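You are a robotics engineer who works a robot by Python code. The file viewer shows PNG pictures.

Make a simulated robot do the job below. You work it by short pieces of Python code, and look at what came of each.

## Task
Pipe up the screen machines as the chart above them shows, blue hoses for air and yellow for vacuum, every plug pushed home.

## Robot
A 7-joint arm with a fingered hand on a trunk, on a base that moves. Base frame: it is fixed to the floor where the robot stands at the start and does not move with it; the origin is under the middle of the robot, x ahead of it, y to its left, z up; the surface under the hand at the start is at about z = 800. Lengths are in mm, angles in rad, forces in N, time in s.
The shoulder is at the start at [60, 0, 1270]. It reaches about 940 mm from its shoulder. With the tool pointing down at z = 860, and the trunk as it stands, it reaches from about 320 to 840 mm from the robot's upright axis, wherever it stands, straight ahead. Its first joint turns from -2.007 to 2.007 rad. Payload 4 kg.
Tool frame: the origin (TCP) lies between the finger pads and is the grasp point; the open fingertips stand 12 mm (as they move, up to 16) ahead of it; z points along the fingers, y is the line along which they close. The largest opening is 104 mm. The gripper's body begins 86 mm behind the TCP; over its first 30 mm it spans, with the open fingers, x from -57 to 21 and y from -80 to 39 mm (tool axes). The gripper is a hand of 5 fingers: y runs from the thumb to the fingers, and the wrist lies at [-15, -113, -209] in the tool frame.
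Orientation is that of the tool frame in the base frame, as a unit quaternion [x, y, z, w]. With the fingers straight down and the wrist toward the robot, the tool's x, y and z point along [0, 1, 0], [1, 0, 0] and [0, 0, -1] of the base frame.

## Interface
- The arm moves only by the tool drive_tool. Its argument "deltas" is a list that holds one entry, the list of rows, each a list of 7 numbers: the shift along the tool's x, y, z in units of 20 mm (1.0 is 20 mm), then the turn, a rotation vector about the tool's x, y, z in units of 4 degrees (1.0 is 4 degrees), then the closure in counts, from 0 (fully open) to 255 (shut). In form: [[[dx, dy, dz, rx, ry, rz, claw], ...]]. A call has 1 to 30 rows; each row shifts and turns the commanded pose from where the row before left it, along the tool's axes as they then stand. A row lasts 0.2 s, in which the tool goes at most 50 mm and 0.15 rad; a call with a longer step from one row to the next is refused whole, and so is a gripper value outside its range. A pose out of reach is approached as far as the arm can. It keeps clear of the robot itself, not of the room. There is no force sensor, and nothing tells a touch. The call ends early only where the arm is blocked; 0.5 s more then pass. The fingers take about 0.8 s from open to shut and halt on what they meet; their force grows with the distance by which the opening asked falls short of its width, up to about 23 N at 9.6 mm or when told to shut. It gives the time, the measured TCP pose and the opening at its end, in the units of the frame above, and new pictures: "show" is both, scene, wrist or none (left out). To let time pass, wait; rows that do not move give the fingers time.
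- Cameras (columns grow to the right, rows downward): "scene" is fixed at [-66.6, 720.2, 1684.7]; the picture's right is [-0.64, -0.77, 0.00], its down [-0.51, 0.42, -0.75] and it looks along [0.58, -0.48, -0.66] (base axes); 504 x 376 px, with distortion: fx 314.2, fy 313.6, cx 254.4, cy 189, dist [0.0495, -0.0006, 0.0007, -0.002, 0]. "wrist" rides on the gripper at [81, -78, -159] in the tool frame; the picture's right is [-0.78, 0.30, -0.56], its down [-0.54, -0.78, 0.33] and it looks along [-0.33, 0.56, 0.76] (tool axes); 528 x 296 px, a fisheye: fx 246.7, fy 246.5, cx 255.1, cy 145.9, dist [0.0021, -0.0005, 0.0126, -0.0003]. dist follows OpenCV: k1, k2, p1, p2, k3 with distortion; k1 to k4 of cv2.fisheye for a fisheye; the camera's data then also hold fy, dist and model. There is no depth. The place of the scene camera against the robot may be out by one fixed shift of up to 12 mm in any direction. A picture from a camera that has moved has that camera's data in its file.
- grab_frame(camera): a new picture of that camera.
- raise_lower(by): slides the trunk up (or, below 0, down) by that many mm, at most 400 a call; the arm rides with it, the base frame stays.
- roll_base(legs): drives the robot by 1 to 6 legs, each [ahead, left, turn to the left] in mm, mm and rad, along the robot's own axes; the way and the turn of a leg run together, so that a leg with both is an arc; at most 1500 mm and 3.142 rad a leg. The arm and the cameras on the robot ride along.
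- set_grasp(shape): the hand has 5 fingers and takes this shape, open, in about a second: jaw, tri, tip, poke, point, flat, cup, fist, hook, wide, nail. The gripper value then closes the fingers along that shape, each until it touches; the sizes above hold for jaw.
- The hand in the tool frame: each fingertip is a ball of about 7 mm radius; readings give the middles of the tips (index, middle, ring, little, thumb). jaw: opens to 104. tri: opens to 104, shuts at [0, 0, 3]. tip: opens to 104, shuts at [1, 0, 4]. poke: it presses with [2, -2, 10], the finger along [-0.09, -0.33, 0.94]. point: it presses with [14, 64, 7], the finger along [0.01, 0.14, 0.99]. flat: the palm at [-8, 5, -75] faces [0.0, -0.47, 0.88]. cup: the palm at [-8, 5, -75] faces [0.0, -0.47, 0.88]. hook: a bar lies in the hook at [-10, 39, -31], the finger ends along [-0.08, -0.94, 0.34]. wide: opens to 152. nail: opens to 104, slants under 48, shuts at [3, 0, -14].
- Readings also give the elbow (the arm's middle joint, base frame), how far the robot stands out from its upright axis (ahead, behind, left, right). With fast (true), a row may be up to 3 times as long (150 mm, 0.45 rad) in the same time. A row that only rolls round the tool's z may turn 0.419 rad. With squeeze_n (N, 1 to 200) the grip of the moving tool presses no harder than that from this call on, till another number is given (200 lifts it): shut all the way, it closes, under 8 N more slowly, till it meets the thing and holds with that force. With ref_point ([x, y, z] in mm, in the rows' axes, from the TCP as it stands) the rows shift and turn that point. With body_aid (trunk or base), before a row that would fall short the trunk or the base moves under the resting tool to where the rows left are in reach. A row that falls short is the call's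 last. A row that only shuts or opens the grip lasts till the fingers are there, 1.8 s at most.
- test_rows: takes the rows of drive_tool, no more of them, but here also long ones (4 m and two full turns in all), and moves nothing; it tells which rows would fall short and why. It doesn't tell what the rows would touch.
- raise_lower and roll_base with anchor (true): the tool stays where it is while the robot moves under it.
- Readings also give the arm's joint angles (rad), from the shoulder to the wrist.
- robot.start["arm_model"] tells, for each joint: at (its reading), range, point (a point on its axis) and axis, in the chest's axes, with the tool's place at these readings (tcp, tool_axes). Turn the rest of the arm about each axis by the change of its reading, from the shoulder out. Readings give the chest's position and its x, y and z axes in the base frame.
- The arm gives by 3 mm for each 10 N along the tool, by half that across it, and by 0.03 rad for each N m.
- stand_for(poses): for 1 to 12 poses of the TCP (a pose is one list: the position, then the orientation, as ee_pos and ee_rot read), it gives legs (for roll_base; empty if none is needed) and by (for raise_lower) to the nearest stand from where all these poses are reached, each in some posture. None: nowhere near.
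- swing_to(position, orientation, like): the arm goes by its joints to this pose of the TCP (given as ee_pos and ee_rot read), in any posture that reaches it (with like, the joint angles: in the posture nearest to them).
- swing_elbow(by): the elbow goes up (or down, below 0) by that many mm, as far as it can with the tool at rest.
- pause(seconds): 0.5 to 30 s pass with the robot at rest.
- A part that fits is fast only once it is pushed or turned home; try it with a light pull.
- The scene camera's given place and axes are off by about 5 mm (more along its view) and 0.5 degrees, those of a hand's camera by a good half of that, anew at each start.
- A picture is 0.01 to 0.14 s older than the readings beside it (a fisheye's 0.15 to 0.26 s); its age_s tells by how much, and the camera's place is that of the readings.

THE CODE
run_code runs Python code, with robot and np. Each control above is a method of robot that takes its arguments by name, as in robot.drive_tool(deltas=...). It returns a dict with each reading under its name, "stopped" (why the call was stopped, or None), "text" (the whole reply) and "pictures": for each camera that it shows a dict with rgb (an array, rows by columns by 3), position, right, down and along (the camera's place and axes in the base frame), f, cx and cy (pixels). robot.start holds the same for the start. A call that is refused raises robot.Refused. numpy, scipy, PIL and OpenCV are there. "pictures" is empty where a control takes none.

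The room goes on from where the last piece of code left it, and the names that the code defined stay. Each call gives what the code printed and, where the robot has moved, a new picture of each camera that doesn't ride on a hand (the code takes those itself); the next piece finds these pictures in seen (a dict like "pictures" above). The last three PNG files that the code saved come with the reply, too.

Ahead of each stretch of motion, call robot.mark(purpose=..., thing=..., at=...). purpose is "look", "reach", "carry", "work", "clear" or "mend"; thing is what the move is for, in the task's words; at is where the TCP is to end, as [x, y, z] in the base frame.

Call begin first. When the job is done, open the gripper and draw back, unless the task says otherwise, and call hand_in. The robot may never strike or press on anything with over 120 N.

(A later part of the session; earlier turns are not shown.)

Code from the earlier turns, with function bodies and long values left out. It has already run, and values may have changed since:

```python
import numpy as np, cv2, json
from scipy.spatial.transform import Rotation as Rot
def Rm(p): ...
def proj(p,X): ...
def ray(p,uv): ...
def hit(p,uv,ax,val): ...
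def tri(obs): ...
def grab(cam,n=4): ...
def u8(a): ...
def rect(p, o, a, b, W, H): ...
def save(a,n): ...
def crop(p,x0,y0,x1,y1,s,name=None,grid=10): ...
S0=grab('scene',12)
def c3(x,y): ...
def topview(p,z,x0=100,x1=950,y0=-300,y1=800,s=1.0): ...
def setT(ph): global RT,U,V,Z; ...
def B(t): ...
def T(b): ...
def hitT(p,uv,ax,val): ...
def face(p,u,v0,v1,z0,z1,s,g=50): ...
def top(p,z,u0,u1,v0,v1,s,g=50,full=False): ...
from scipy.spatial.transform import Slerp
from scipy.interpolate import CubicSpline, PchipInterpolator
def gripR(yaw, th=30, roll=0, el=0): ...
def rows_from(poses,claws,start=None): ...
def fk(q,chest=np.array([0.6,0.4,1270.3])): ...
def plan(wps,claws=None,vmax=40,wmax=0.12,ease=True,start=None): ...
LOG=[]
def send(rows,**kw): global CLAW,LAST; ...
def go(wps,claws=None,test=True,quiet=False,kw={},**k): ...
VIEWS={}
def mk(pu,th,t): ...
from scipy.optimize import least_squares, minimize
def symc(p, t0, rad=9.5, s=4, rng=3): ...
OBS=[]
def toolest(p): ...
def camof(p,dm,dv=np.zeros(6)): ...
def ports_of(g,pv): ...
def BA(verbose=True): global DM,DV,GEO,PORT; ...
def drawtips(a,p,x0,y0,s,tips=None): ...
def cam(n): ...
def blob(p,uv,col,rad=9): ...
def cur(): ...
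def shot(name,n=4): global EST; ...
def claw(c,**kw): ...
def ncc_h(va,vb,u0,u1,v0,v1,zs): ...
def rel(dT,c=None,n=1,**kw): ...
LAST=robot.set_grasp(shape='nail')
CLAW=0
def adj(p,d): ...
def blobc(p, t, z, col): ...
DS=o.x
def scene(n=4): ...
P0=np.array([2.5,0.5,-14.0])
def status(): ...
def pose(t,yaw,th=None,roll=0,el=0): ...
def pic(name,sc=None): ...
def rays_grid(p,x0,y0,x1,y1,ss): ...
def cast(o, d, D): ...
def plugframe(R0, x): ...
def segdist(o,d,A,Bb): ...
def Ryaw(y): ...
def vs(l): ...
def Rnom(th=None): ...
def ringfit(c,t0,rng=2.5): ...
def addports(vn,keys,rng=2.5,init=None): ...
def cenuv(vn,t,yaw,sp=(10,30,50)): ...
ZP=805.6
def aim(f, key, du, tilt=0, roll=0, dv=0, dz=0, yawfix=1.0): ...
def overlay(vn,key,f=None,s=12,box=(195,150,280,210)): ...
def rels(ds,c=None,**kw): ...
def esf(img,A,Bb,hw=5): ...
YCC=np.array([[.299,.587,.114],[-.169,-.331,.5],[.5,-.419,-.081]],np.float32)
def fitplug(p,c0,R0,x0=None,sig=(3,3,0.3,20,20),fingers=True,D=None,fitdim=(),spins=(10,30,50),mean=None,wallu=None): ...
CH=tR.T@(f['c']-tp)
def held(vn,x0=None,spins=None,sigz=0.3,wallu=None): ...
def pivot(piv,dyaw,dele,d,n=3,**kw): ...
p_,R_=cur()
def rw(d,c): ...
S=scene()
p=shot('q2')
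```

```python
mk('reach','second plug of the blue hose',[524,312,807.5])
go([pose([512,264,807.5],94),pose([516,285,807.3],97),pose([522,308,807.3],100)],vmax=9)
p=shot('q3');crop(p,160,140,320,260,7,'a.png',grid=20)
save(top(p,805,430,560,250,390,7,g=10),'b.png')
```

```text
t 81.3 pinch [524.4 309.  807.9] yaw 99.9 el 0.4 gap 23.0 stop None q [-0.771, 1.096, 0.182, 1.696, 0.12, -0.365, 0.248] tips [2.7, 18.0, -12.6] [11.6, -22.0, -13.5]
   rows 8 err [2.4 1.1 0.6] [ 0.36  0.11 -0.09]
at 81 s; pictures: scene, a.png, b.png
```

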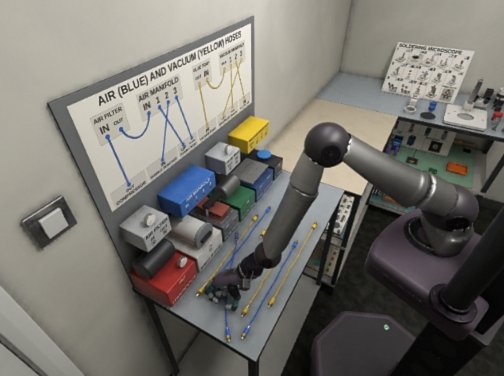

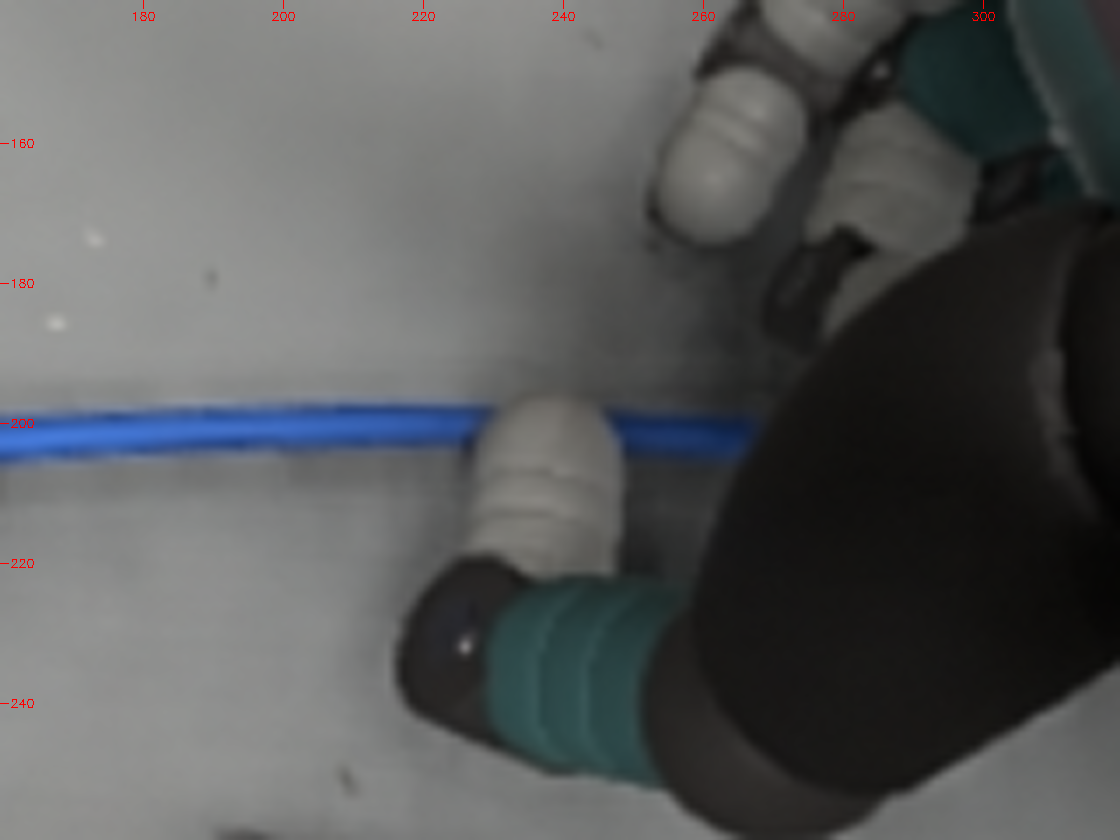

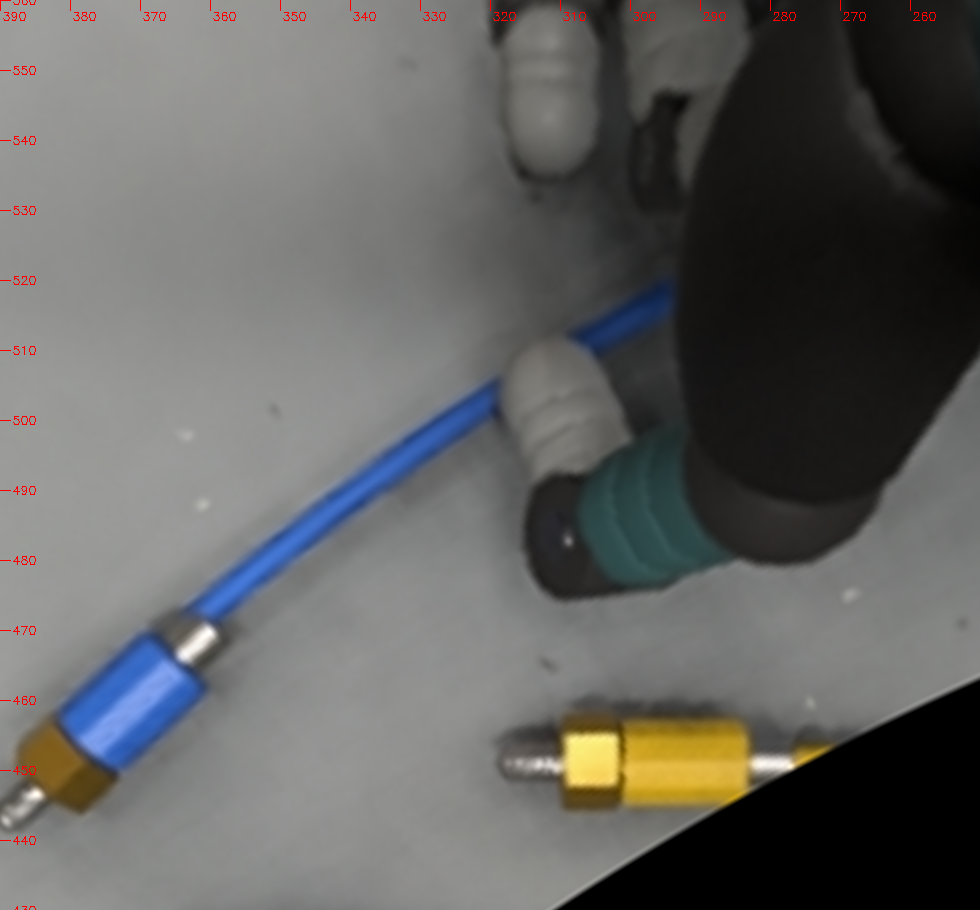

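```python
S=scene(6);crop(S,190,195,300,350,8,'a.png');print(proj(S,PORT['DOWN']),proj(S,PORT['DOWN']-33*U));crop(cam('q3'),0,0,528,296,3,'b.png',grid=20);print(LAST['text'])
```

```text
[234.86398076 219.56816538] [242.62189959 222.77103535]
time: 81.3
ee_pos: [377.7, 477.8, 793.9]
ee_rot: [0.486, 0.856, 0.087, -0.154]
finger_gap: 23.0
shape: nail
fingertips: [[2.7, 18.0, -12.6], [-8.6, -4.3, -47.6], [-25.7, -7.7, -54.8], [-37.5, -7.6, -62.7], [11.6, -22.0, -13.5]]
joint angles: [-0.771, 1.096, 0.182, 1.696, 0.12, -0.365, 0.248]
elbow: [282.3, 218.2, 1310.9]
joints allow a turn about the tool's z of: [2.967, -0.698]
trunk travel left (down, up): [-730.0, 260.0]
robot x, y, heading: [-1.0, 3.5, -0.002]
stands out: [444.0, 276.0, 506.0, 276.0]
chest position: [1.5, 1.6, 1149.5]
chest axes: [[1.0, 0.0011, -0.0012], [-0.0011, 1.0, -0.0014], [0.0012, 0.0014, 1.0]]
at 81 s; pictures: a.png, b.png
```

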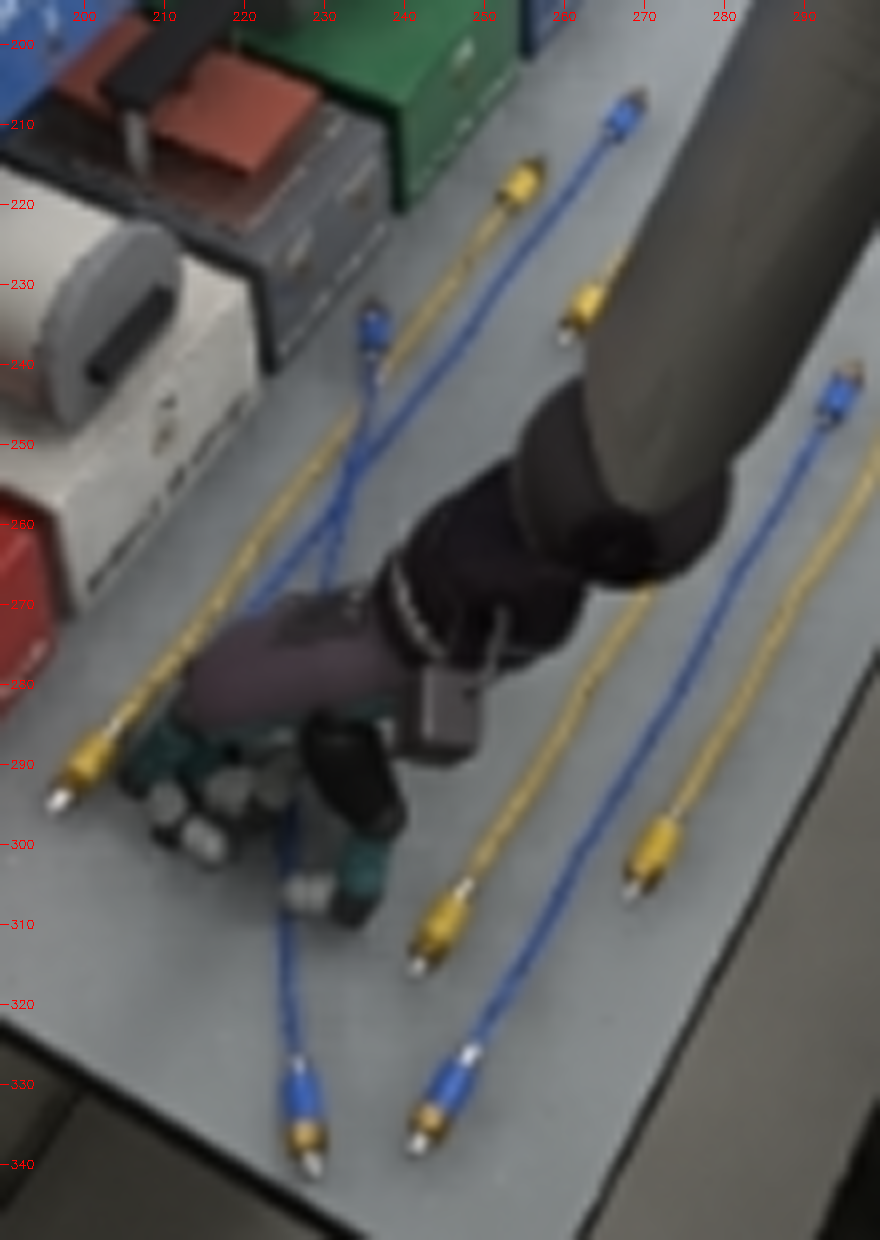

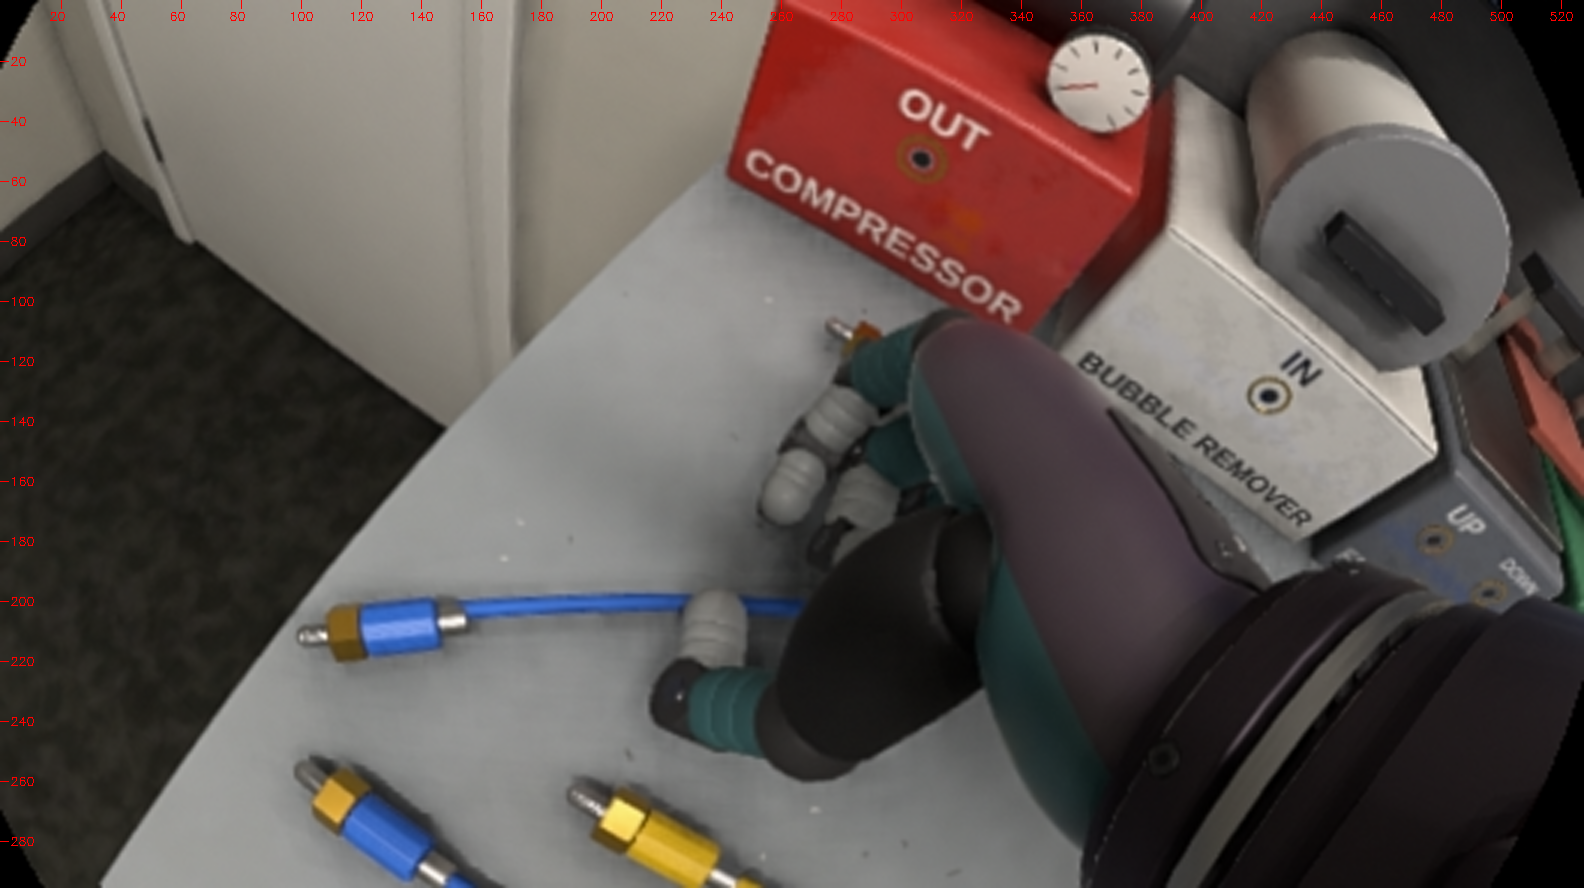

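```python
mk('mend','let go of the blue hose',[495,300,850])
go([pose([519,306,809.5],100),pose([510,303,813],99),pose([497,300,850],95)],vmax=12)
p=shot('q4');S=scene();save(top(S,806,250,680,-620,420,1.5),'a.png');crop(p,0,0,528,296,3,'b.png',grid=20)
print(T(tri([(adj(S0,DS),c3(1086,582)),(cam('w1'),c3(528,785))])[0]),T(tri([(adj(S0,DS),c3(1031,571)),(cam('w1'),c3(527,704))])[0]))
```

```text
t 83.3 pinch [495.2 300.5 846. ] yaw 95.1 el -0.2 gap 21.9 stop None q [-0.869, 0.948, 0.117, 1.852, 0.29, -0.396, 0.253] tips [2.7, 18.0, -12.6] [1.4, -18.6, -15.4]
   rows 7 err [-1.8  0.5 -4. ] [-0.2  -0.    0.12]
[ 283.82349882 -383.55396255  802.28913534] [ 358.18249885 -382.14878229  791.90491293]
at 83 s; pictures: scene, a.png, b.png
```

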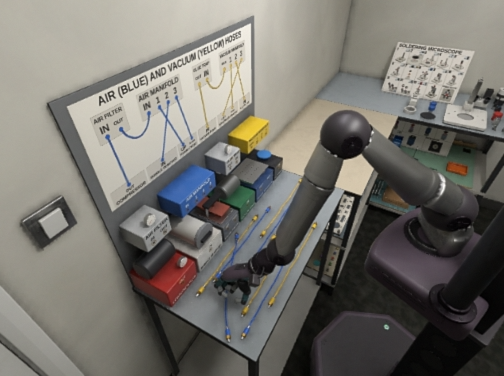

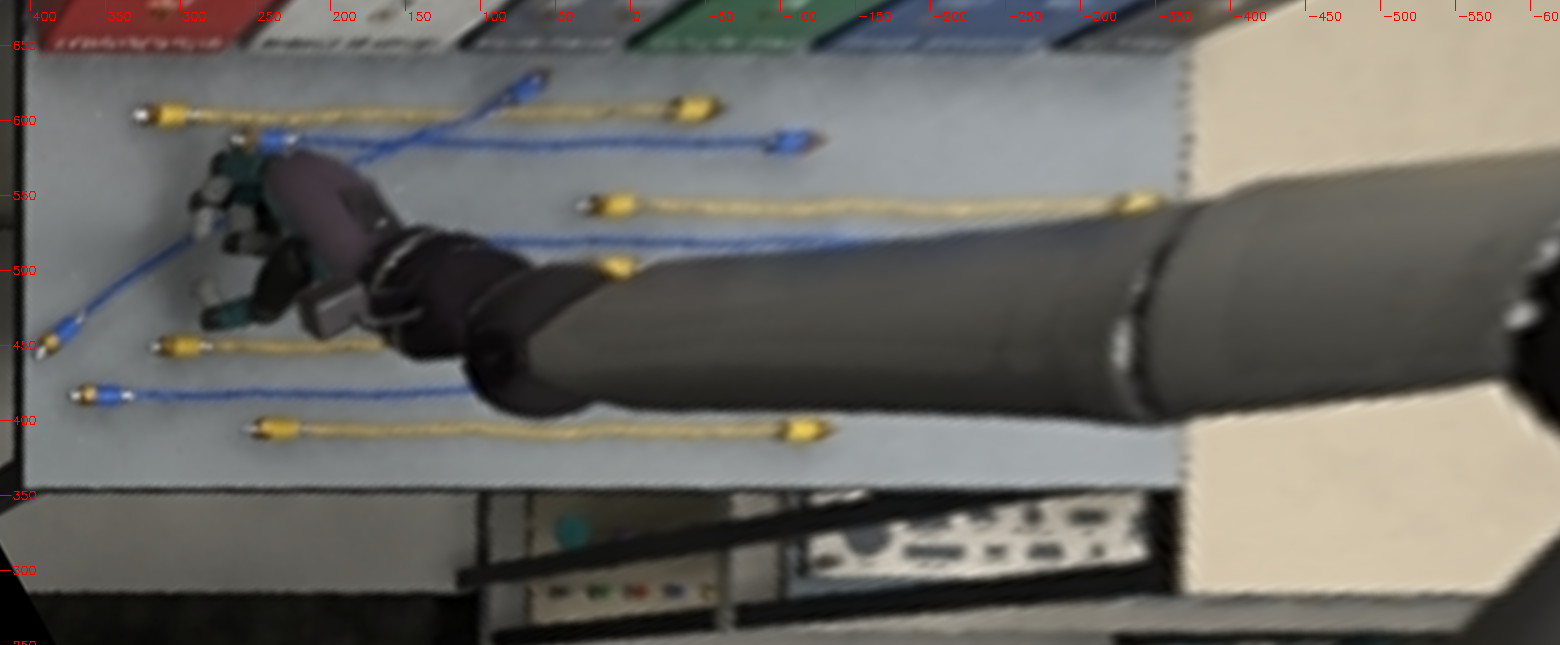

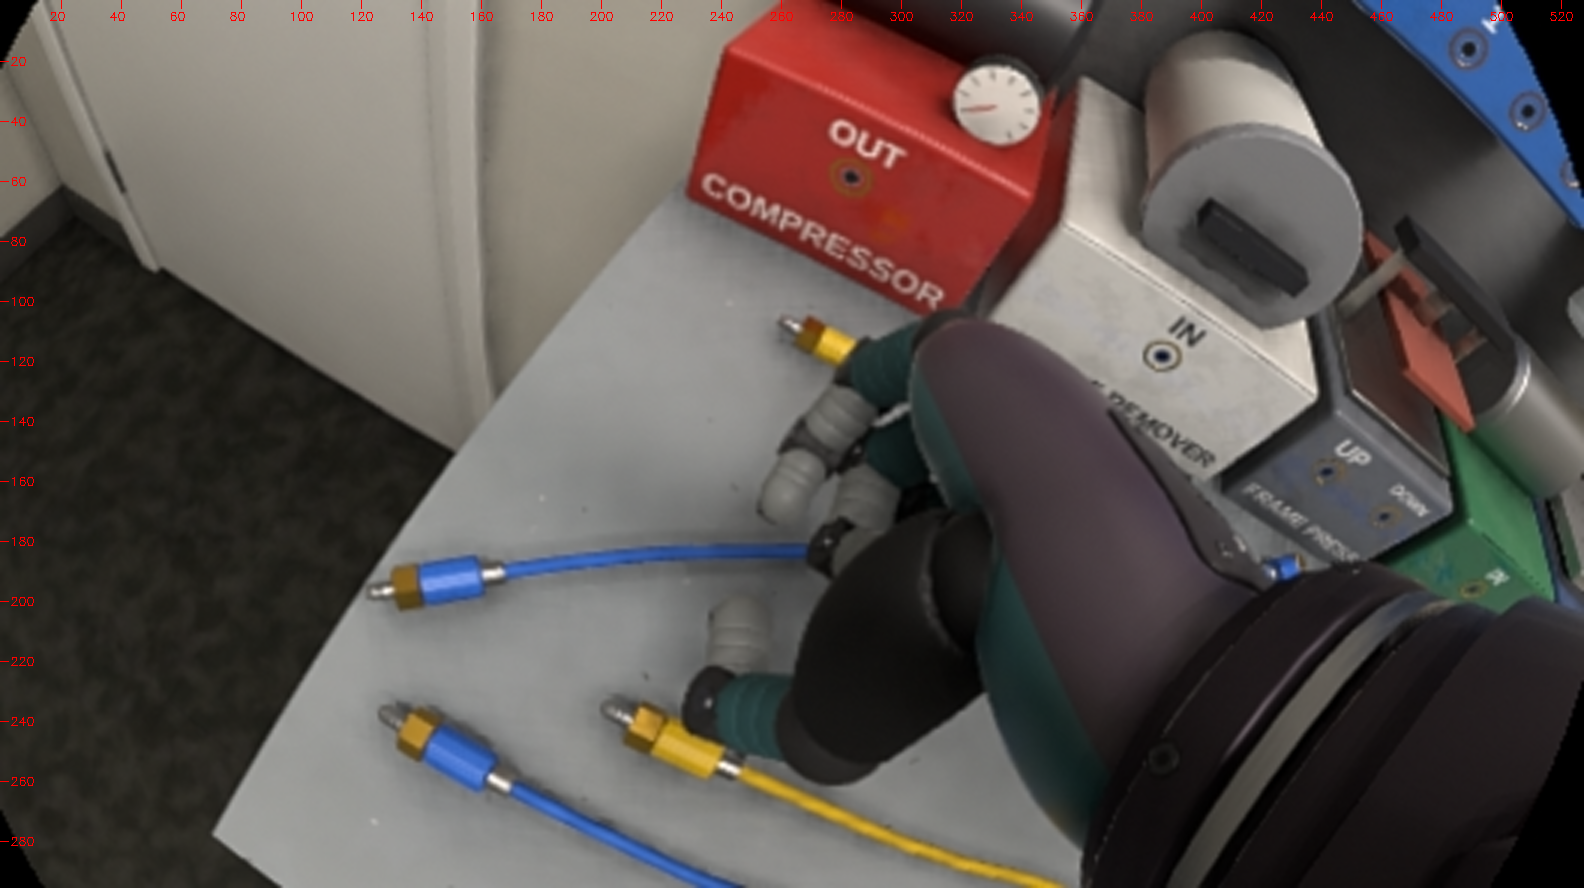

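```python
CMD=cur()
def send(rows,**kw):
    global LAST,CLAW,CMD
    for i in range(0,len(rows),30):
        rr=rows[i:i+30];LAST=robot.drive_tool(deltas=[rr],**kw);CLAW=rr[-1][6]
        p,R=CMD
        for r in rr: p=p+R@np.array(r[:3])*20;R=R@Rot.from_rotvec(np.radians(np.array(r[3:6])*4)).as_matrix()
        CMD=(p,R)
        if LAST['stopped'] or 'short' in LAST['text']: print(LAST['text']);CMD=cur();break
    LOG.append({k:v for k,v in LAST.items() if k!='pictures'})
def sync(w=0.5):
    global CMD
    p,R=cur();CMD=(CMD[0]+w*(p-CMD[0]),CMD[1]@Rot.from_rotvec(w*Rot.from_matrix(CMD[1].T@R).as_rotvec()).as_matrix())
def dev():
    p,R=cur();return T(p+R@P0-CMD[0]-CMD[1]@P0).round(1),np.degrees(T(Rot.from_matrix(R@CMD[1].T).as_rotvec())).round(2)
def status():
    p,R=cur();a=T(R@Rnom()[:,0]);l=T(R@Rnom()[:,1])
    print('t',LAST['time'],'pinch',T(p+R@P0).round(1),'yaw %.1f el %.1f roll %.1f'%(np.degrees(np.arctan2(a[1],a[0])),np.degrees(np.arcsin(a[2])),np.degrees(np.arcsin(l[2]))),'gap',LAST['finger_gap'],'dev',*dev(),'q',LAST['joint angles'],LAST['fingertips'][0],LAST['fingertips'][4])
def plan(wps,claws=None,vmax=40,wmax=0.12,ramp=2.5,start=None):
    st=start if start is not None else CMD
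    Rs=[st[1]]+[w[1] for w in wps];P=[st[0]+st[1]@P0]+[w[0]+w[1]@P0 for w in wps]
    C=[CLAW]+(list(claws) if claws is not None else [CLAW]*len(wps));L=[0]
    for i in range(1,len(P)):
        L.append(L[-1]+max(np.linalg.norm(P[i]-P[i-1])/vmax,Rot.from_matrix(Rs[i-1].T@Rs[i]).magnitude()/wmax,1e-3))
    L=np.array(L);sp=PchipInterpolator(L,T(np.array(P)));sl=Slerp(L,Rot.from_matrix(np.array(Rs)))
    ss=np.linspace(0,L[-1],600);pp=sp(ss);rr=sl(ss)
    dl=np.maximum(np.linalg.norm(np.diff(pp,axis=0),axis=1)/vmax,(rr[:-1].inv()*rr[1:]).magnitude()/wmax)+1e-9
    cl=np.r_[0,np.cumsum(dl)];tot=cl[-1];n=1
    while True:
        i=np.arange(n)+.5;w=np.minimum(1,np.minimum(i,n-i)/ramp)
        if w.sum()>=tot or (n==1 and tot<0.4): break
        n+=1
    s=np.clip(np.interp(np.cumsum(w)/w.sum()*tot,cl,ss),0,L[-1]);out=[]
    for x in s: R=sl(x).as_matrix();out.append((B(sp(x))-R@P0,R))
    return out,[float(np.interp(x,L,C)) for x in s]
def test(wps):
    t=robot.test_rows(deltas=[rows_from(wps,[CLAW]*len(wps),CMD)]);return 'ok' if 'every row is in reach' in t else t['text'].split('\nfingertips')[0]
def go(wps,claws=None,kw={},free=True,**k):
    ps,cs=plan(wps,claws,**k);rows=rows_from(ps,cs,CMD)
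    t=test(ps if len(ps)<=30 else ps[1::2][:29]+[ps[-1]])
    if t!='ok': print('NOT MOVED',t);raise RuntimeError('reach')
    send(rows,**kw);status()
    if free: sync(0.3)
def rels(ds,c=None,**kw):
    R=CMD[1];cs=c if isinstance(c,list) else [CLAW if c is None else c]*len(ds)
    send([[float(x) for x in R.T@B(d)/20]+[0,0,0,k] for d,k in zip(ds,cs)],**kw);status()
def pivot(piv,dyaw,dele,d,n=3,**kw):
    p,R=CMD;ps=[]
    for i in range(1,n+1):
        s=i/n;Q=RT@Rot.from_euler('ZY',[dyaw*s,-dele*s],degrees=True).as_matrix()@RT.T
        ps.append((piv+Q@(p-piv)+B(d)*s,Q@R))
    send(rows_from(ps,[CLAW]*n,CMD),**kw);status()
seq=[pose([451,292,808],90),pose([455,200,1000],80),pose([460,-20,1140],60),pose([470,-300,1160],25),pose([470,-540,1150],0),pose([500,-470,1000],0),pose([580,-329,850],0),pose([629,-329,850],0,el=-8),pose([560,-380,920],-30),pose([430,-520,870],-90),pose([400,-550,808],-105),pose([450,-480,900],-70),pose([600,-300,1010],-10),pose([689,-275,1013],0)]
print(test(seq))
seq[10]=pose([330,-470,808],-145);print(test(seq))
c=cam('q4');f=fitplug(c,B([451,292,ZP]),Ryaw(90),sig=(3,3,.1,10,1),spins=(30,50));print(T(f['c']),f['x'].round(1))
c=cam('q3');f=fitplug(c,B([451,292,ZP]),Ryaw(90),sig=(3,3,.1,10,1),spins=(30,50));print(T(f['c']),f['x'].round(1))
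```

```text
ok
ok
[450.51848706 292.43202    805.60760407] [ 0.4  0.5  0.   0.6  0.8 27.3]
[451.17341704 292.52457809 805.60553089] [ 0.5 -0.2  0.   0.4  0.2 30.1]
at 83 s; pictures: scene
```

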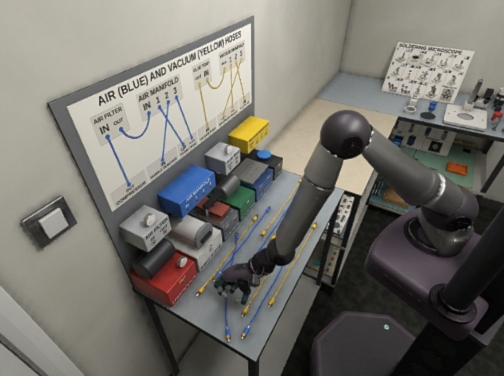

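```python
TH=22
NP=[0]
def nm(s): NP[0]+=1;return f'{s}{NP[0]}'
def locate(t,yaw,vn=None,z=None,spins=(10,30,50),sigp=2):
    vn=vn or nm('h');c=shot(vn) if vn not in VIEWS else cam(vn)
    f=fitplug(c,B([t[0],t[1],ZP if z is None else z]),Ryaw(yaw),sig=(5,5,.1,15,sigp),spins=spins);a=T(f['a'])
    f['t']=T(f['c']);f['yaw']=np.degrees(np.arctan2(a[1],a[0]));print(vn,'plug',f['t'].round(1),'yaw %.1f'%f['yaw'],f['x'].round(1),'cost %.2f'%f['cost']);return f
def ahead(t,yaw,d): return [t[0]+d*np.cos(np.radians(yaw)),t[1]+d*np.sin(np.radians(yaw))]
def pinch(f,roll=0,zp=808.0,opn=203,back=0.5):
    global CH,FH
    t=ahead(f['t'],f['yaw'],-back);sync(1.0)
    go([pose([*t,zp+8],f['yaw'],roll=roll),pose([*t,zp],f['yaw'],roll=roll)],[opn,opn],vmax=10,ramp=1.5,free=False)
    claw(255,squeeze_n=5);vn=nm('g');c=shot(vn)
    g=fitplug(c,f['c'],Ryaw(f['yaw']),sig=(3,3,.05,10,2),spins=(f['x'][5],f['x'][5]+12,f['x'][5]-12));tp,tR=c['tool2'];CH=tR.T@(g['c']-tp)
    print('CH',CH.round(1),(Rnom().T@(CH-P0)).round(1),g['x'].round(1));FH=dict(x=np.r_[0,0,0,0,0,g['x'][5]]);return g
mk('reach','yellow hose plug',[451,292,808])
go([pose([460,294,842],91),pose([451,292,828],90,roll=1)],[203,205],vmax=20)
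f=locate([451,292.5],90,spins=(28,))
g=pinch(f,roll=1.5,opn=205);save(vs([f['img'],g['img']]),'a.png')
```

```text
t 84.9 pinch [451.  292.3 827.4] yaw 89.8 el -0.1 roll 0.6 gap 20.5 dev [-0.   0.3 -0.6] [-0.1  -0.43 -0.23] q [-0.92, 0.977, 0.131, 1.97, 0.361, -0.564, 0.34] [2.7, 18.0, -12.6] [1.4, -18.6, -15.4]
h1 plug [449.5 293.6 805.6] yaw 90.2 [ 1.1  1.5  0.   0.2 -0.1 25.1] cost 0.20
t 86.1 pinch [449.6 292.8 808.1] yaw 90.4 el 0.1 roll 1.4 gap 20.5 dev [ 0.1 -0.3  0.1] [ 0.09 -0.09  0.23] q [-0.902, 1.033, 0.143, 1.943, 0.326, -0.581, 0.351] [2.7, 18.0, -12.6] [1.4, -18.6, -15.4]
t 87.2 pinch [449.6 292.8 808.1] yaw 90.3 el 0.0 roll 1.3 gap 7.5 dev [ 0.2 -0.4  0.1] [ 0.05 -0.23  0.1 ] q [-0.902, 1.035, 0.143, 1.943, 0.328, -0.579, 0.349] [4.9, 9.1, -13.8] [2.2, -13.4, -15.5]
CH [  1.5  -1.8 -11.1] [ 0.1  2.3 -3.1] [-0.8  2.3 -0.   1.6  2.8 25.2]
at 88 s; pictures: scene, a.png
```

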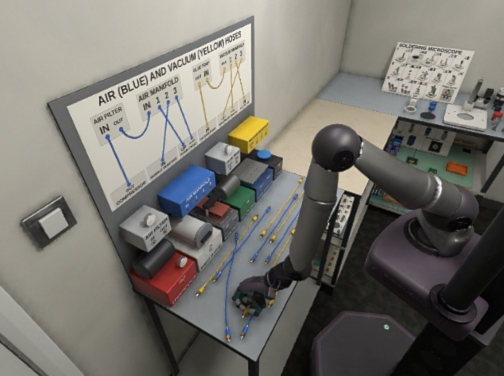

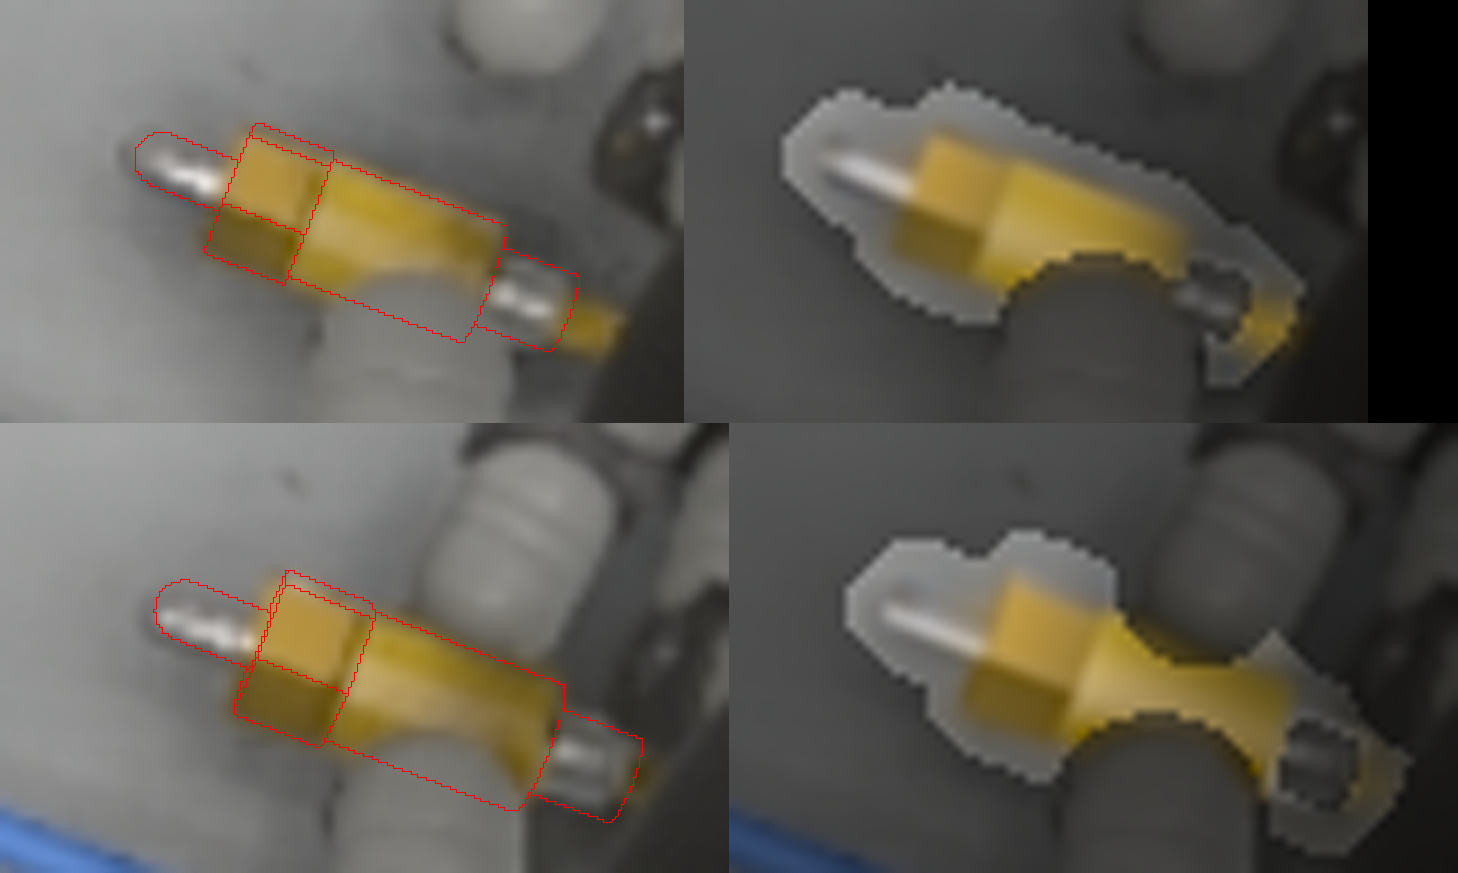

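```python
mk('carry','yellow hose to the suction pad',[480,-545,1170])
rels([[0,0,6],[0,-1,8],[0,-2,8]])
go([pose([452,265,900],90),pose([456,190,1005],82),pose([462,90,1095],72),pose([470,-10,1160],58),pose([475,-150,1190],38),pose([480,-400,1185],10),pose([480,-545,1170],0)],vmax=42,ramp=6,kw=dict(squeeze_n=20))
S=scene(1);crop(S,230,60,420,260,6,'a.png',grid=20)
```

```text
t 88.9 pinch [451.5 290.  829.8] yaw 90.3 el 0.0 roll 1.3 gap 5.7 dev [ 2.  -0.1 -0.2] [ 0.05 -0.23  0.1 ] q [-0.897, 0.967, 0.14, 1.976, 0.339, -0.546, 0.34] [2.4, 9.0, -12.7] [2.2, -13.4, -15.5]
t 96.9 pinch [ 480.8 -545.5 1167. ] yaw 0.0 el -0.2 roll -0.2 gap 4.0 dev [ 0.8 -0.5 -3. ] [-0.16  0.23  0.04] q [-0.002, 0.742, -0.902, 1.278, 0.705, 0.648, 0.389] [4.0, 8.5, -13.3] [2.1, -13.5, -14.7]
at 98 s; pictures: scene, a.png
```

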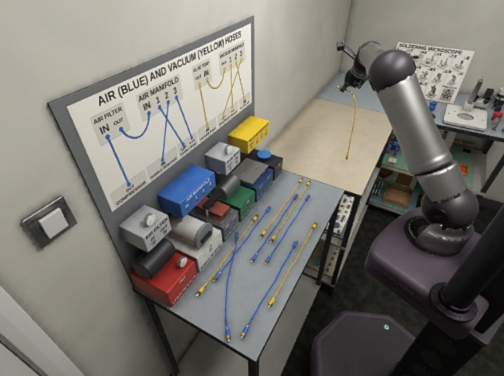

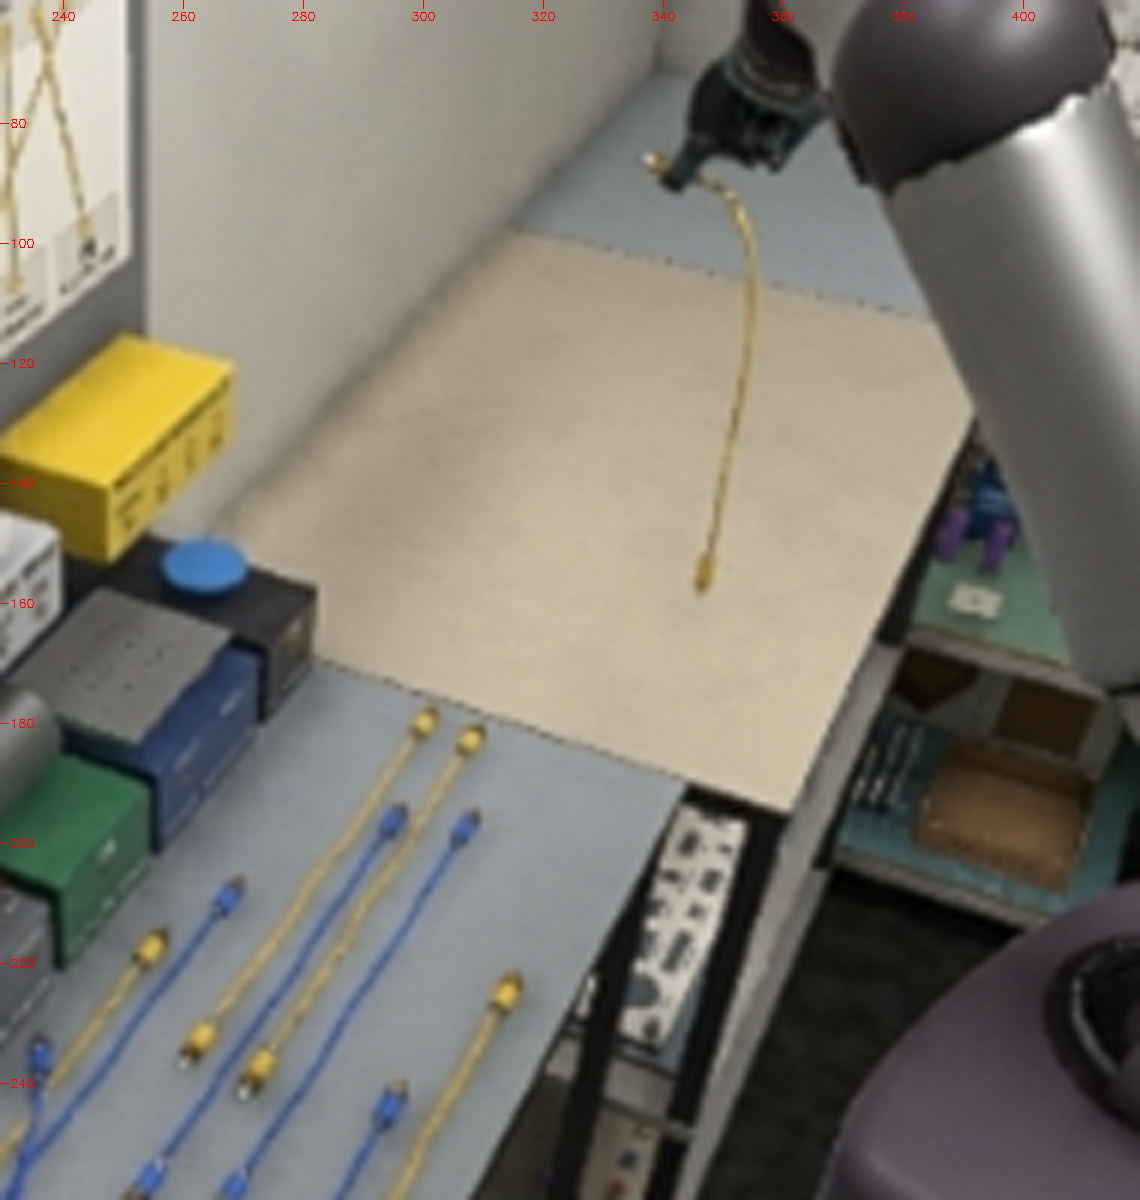

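```python
mk('carry','yellow hose plug to suction pad IN',[578,-332,852])
go([pose([484,-535,1120],0),pose([515,-450,985],0),pose([560,-360,880],0),pose([578,-332,852],0)],vmax=36,ramp=3)
p=shot('s1');crop(p,0,0,528,296,3,'b.png',grid=20)
F=held('s1',FH['x']+[0,0,0,0,5,0],spins=(25,45,5));a=addports('s1',['SUC'],rng=3);save(vs([F['img'],a]),'a.png')
```

```text
t 102.3 pinch [ 577.9 -330.8  852.9] yaw 0.0 el 0.1 roll 0.1 gap 3.9 dev [-0.1  1.2  0.9] [ 0.15 -0.08  0.01] q [-0.419, 1.183, -0.675, 1.595, 1.019, 0.014, 0.592] [4.0, 8.5, -13.3] [2.1, -13.5, -14.7]
s1 x [ 1.1  1.   0.   4.8  8.9 29. ] sd [0.4 0.7] cost 0.33 tip [ 605.  -325.5  853.7] centre [ 579.4 -327.6  849.6] yaw 4.8 el 9.0
s1 SUC 0.74 [ 2.7 -0.3]
at 102 s; pictures: scene, b.png, a.png
```

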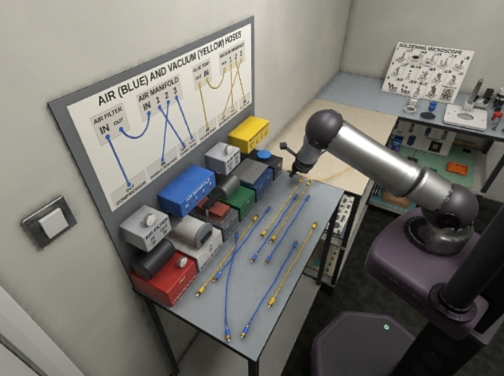

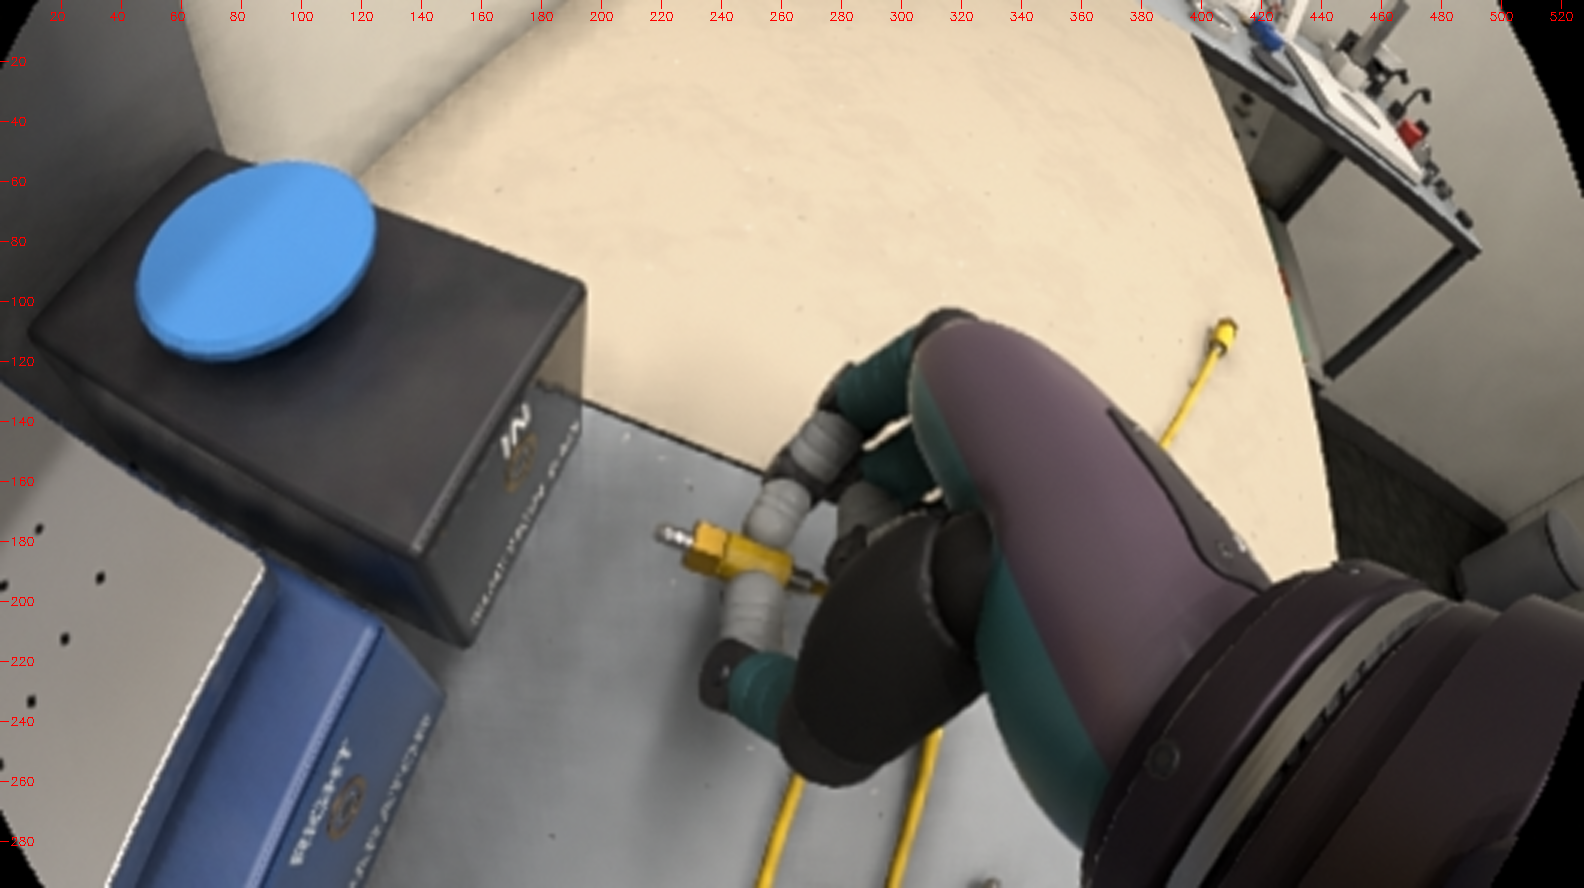

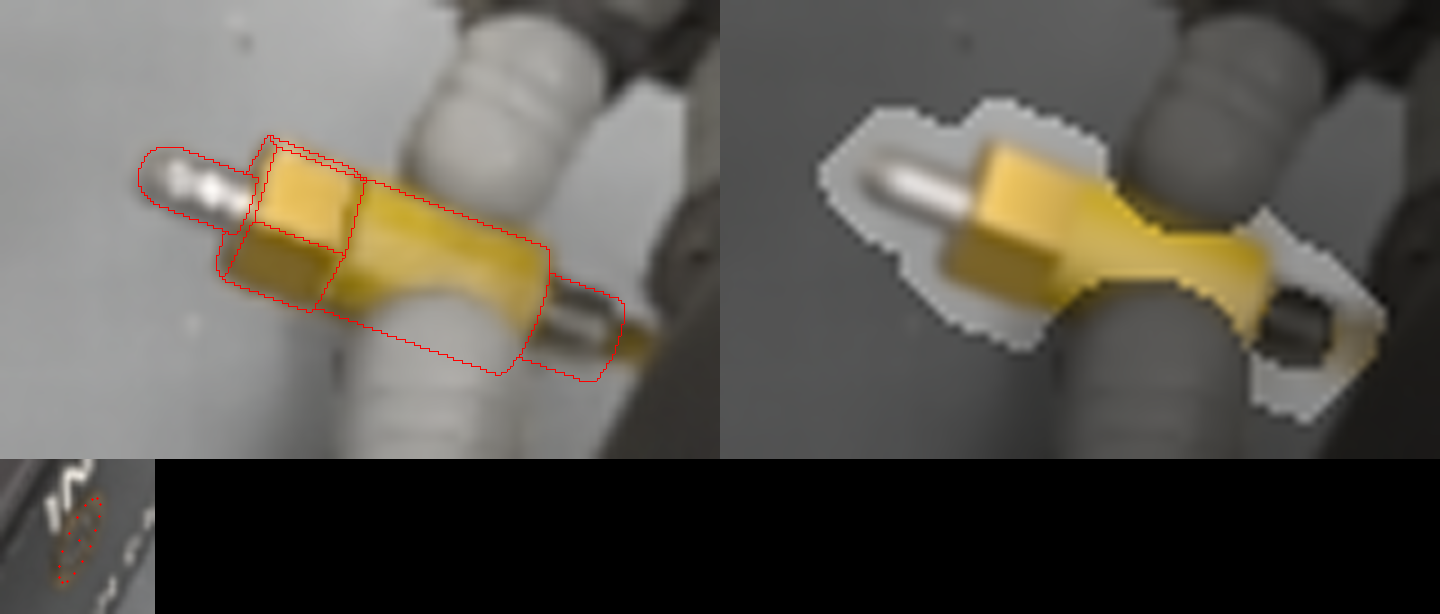

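```python
from scipy.ndimage import map_coordinates
def ringchroma(c,t0,rng=3):
    X=B(t0);ang=np.linspace(0,2*np.pi,24);uv=proj(c,X+np.outer(np.cos(ang),V)*10+np.outer(np.sin(ang),Z)*10)
    xa,ya=np.floor(uv.min(0)-rng-3).astype(int);xb,yb=np.ceil(uv.max(0)+rng+4).astype(int)
    xa=max(xa,0);ya=max(ya,0);xb=min(xb,528);yb=min(yb,296)
    I=c['rgb'][ya:yb,xa:xb].astype(np.float32);H,W=I.shape[:2];ss=5;Y=I@YCC.T
    d=T(rays_grid(c,xa,ya,xb,yb,ss));o=T(c['position']);P=o+((t0[0]-o[0])/d[...,0])[...,None]*d-t0;r=np.hypot(P[...,1],P[...,2])
    def bl(a,s): return cv2.GaussianBlur(a.astype(np.float32),(0,0),s*ss)
    M=np.stack([bl((r>6.0)&(r<8.1),1.1),bl(r<9,2.0)],-1);jj,ii=np.mgrid[:H,:W]
    def f(s):
        m=np.stack([map_coordinates(M[...,k],[(jj-s[1]+.5)*ss-.5,(ii-s[0]+.5)*ss-.5],order=1) for k in range(2)],-1)
        w=np.clip((m[...,1]-0.08)*6,0,1).ravel();A0=np.c_[np.ones(H*W),(Y[...,0].ravel()-100)/50]*w[:,None];A=np.c_[A0,m[...,0].ravel()*w];y=Y[...,1:].reshape(-1,2)*w[:,None]
        co=np.linalg.lstsq(A,y,rcond=None)[0];c0=np.linalg.lstsq(A0,y,rcond=None)[0]
        return ((A@co-y)**2).sum()/((A0@c0-y)**2).sum()
    g=np.arange(-rng,rng+.01,0.75);best=min((f((i,j)),i,j) for i in g for j in g);x0=np.array(best[1:])
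    o=minimize(f,x0,method='Nelder-Mead',options=dict(xatol=.02,fatol=1e-4,initial_simplex=[x0,x0+[.3,0],x0+[0,.3]]))
    return proj(c,X)+o.x,o.fun
def addp(vn,keys,rng=3,keep=0.5):
    c=cam(vn);ims=[];out=[]
    for k in keys:
        t0=T(PORT[k]);uv,q=ringchroma(c,t0,rng);t=hitT(c,uv,0,t0[0]);out.append(f"{k} {q:.2f} {(uv-proj(c,PORT[k])).round(1)}")
        x,y=int(uv[0]),int(uv[1]);im=np.pad(c['rgb'],((20,20),(20,20),(0,0)));a=u8(cv2.resize(im[y+5:y+36,x+5:x+36].astype(np.float32),None,fx=8,fy=8,interpolation=cv2.INTER_CUBIC)).copy()
        ang=np.linspace(0,2*np.pi,16,endpoint=False)
        for w in list(proj(c,B(t)+np.outer(np.cos(ang),V)*7.1+np.outer(np.sin(ang),Z)*7.1))+[uv]: cv2.circle(a,tuple(int(i) for i in (w-[x-15,y-15]+.5)*8),1,(255,0,0),-1)
        ims.append(a);OBS[:]=[o for o in OBS if not(o[0]==vn and o[1]==k)]
        if q<keep: OBS.append((vn,k,uv,0.25+0.6*q))
    print(vn,'; '.join(out));return np.hstack(ims)
a=np.hstack([addp('s1',['SUC','RIGHT']),addp('i1',['UP','DOWN','PUMP'])])
b=np.hstack([addports('q3',['COMP','BUB','UP']),addports('q4',['COMP','BUB','UP','DOWN','PUMP','MIN','M1'])])
save(vs([a,b]),'a.png');BA();print(T(DV['s1'][:3]).round(1))
```

```text
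s1 SUC 0.25 [ 2.2 -0.4]; RIGHT 0.41 [ 2.7 -0.9]
i1 UP 0.51 [-0.  -0.1]; DOWN 0.46 [-0.2  0.4]; PUMP 0.48 [-0.1  0.4]
q3 COMP 0.05 [1.4 0.4]; BUB 0.06 [0.6 0.3]; UP 0.26 [0.3 0.4]
Traceback (most recent call last):
  File "code30", line 26, in addports
    uv,q=ringfit(c,t0,rng);t=hitT(c,uv,0,t0[0]);out.append(f"{k} {q:.2f} {(uv-proj(c,PORT[k])).round(1)}")
         ~~~~~~~^^^^^^^^^^
  File "code30", line 18, in ringfit
    g=np.arange(-rng,rng+.01,0.5);best=min((f((i,j)),i,j) for i in g for j in g);x0=np.array(best[1:])
                                       ~~~^^^^^^^^^^^^^^^^^^^^^^^^^^^^^^^^^^^^^^
  File "code30", line 18, in <genexpr>
    g=np.arange(-rng,rng+.01,0.5);best=min((f((i,j)),i,j) for i in g for j in g);x0=np.array(best[1:])
                                            ~^^^^^^^
  File "code30", line 15, in f
    co=np.linalg.solve(A.T@A+np.diag([0,.003,.003,.02]),A.T@Y);r1=((A@co-Y)**2).sum();c0=(w@Y)/(w@w);r0=((np.outer(w,c0)-Y)**2).sum()
numpy.linalg.LinAlgError: Singular matrix
at 102 s; pictures: none, as the robot has not moved
```

```python
b=addports('q4',['COMP','BUB','UP','DOWN','PUMP'])
save(vs([a,b]),'a.png');BA();print(T(DV['s1'][:3]).round(1))
for v in ['s1','i1','q3','q4']:
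    c=cam(v);print(v,[(o[1],(o[2]-proj(c,PORT[o[1]])).round(1).tolist()) for o in OBS if o[0]==v])
```

```text
q4 COMP 0.06 [ 1.1 -0.3]; BUB 0.06 [ 1.1 -0.1]; UP 0.23 [ 1.1 -0.1]; DOWN 0.13 [ 0.9 -0.1]; PUMP 0.25 [1.1 0.1]
rms 0.56 dm [-2.89  0.47 -3.74] [ 0.2  -0.04  0.1 ] sd [0.53 0.48 0.96] [0.08 0.04 0.07]
phi 20.87 [ 645.6  849.   706.4 1012.9] [0.43 1.08 0.45 1.05] {'COMP': 330.0, 'BUB': 188.8, 'UP': 85.0, 'DOWN': 37.0, 'PUMP': -56.7, 'LEFT': -164.8, 'RIGHT': -232.9, 'SUC': -328.8, 'FIN': 342.6, 'FOUT': 298.6, 'MIN': 196.8, 'M1': 153.0, 'M2': 115.0, 'M3': 77.1, 'TOUT': -40.8, 'TIN': -84.9, 'MAIN': -192.8, 'V1': -236.8, 'V2': -274.7, 'V3': -312.7}
n2 [-0.1 -0.  -0.1] [-0.  0.  0.]
n8 [-0.1 -0.4 -0.3] [-0.01  0.02 -0.01]
n9 [-0.5 -0.3  0.2] [-0.04  0.   -0.02]
p1 [0.8 0.7 0.7] [ 0.   -0.01  0.  ]
q3 [-0.3  0.7  0.1] [-0.03 -0.01  0.03]
q4 [-0.1  0.6 -0.7] [0.04 0.03 0.03]
s1 [0.6 0.8 0.1] [ 0. -0.  0.]
w1 [-0.   0.1  0.8] [ 0.04 -0.05  0.03]
[0.6 0.8 0.1]
s1 [('SUC', [0.1, -0.0]), ('RIGHT', [0.2, -0.1])]
i1 [('DOWN', [-0.1, -0.0]), ('PUMP', [-0.1, 0.3])]
q3 [('COMP', [0.1, 0.0]), ('BUB', [-0.1, -0.0]), ('UP', [-0.1, 0.1])]
q4 [('COMP', [0.0, -0.0]), ('BUB', [0.0, 0.0]), ('UP', [0.1, -0.1]), ('DOWN', [-0.0, -0.0]), ('PUMP', [0.2, 0.0])]
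at 102 s; pictures: a.png
```

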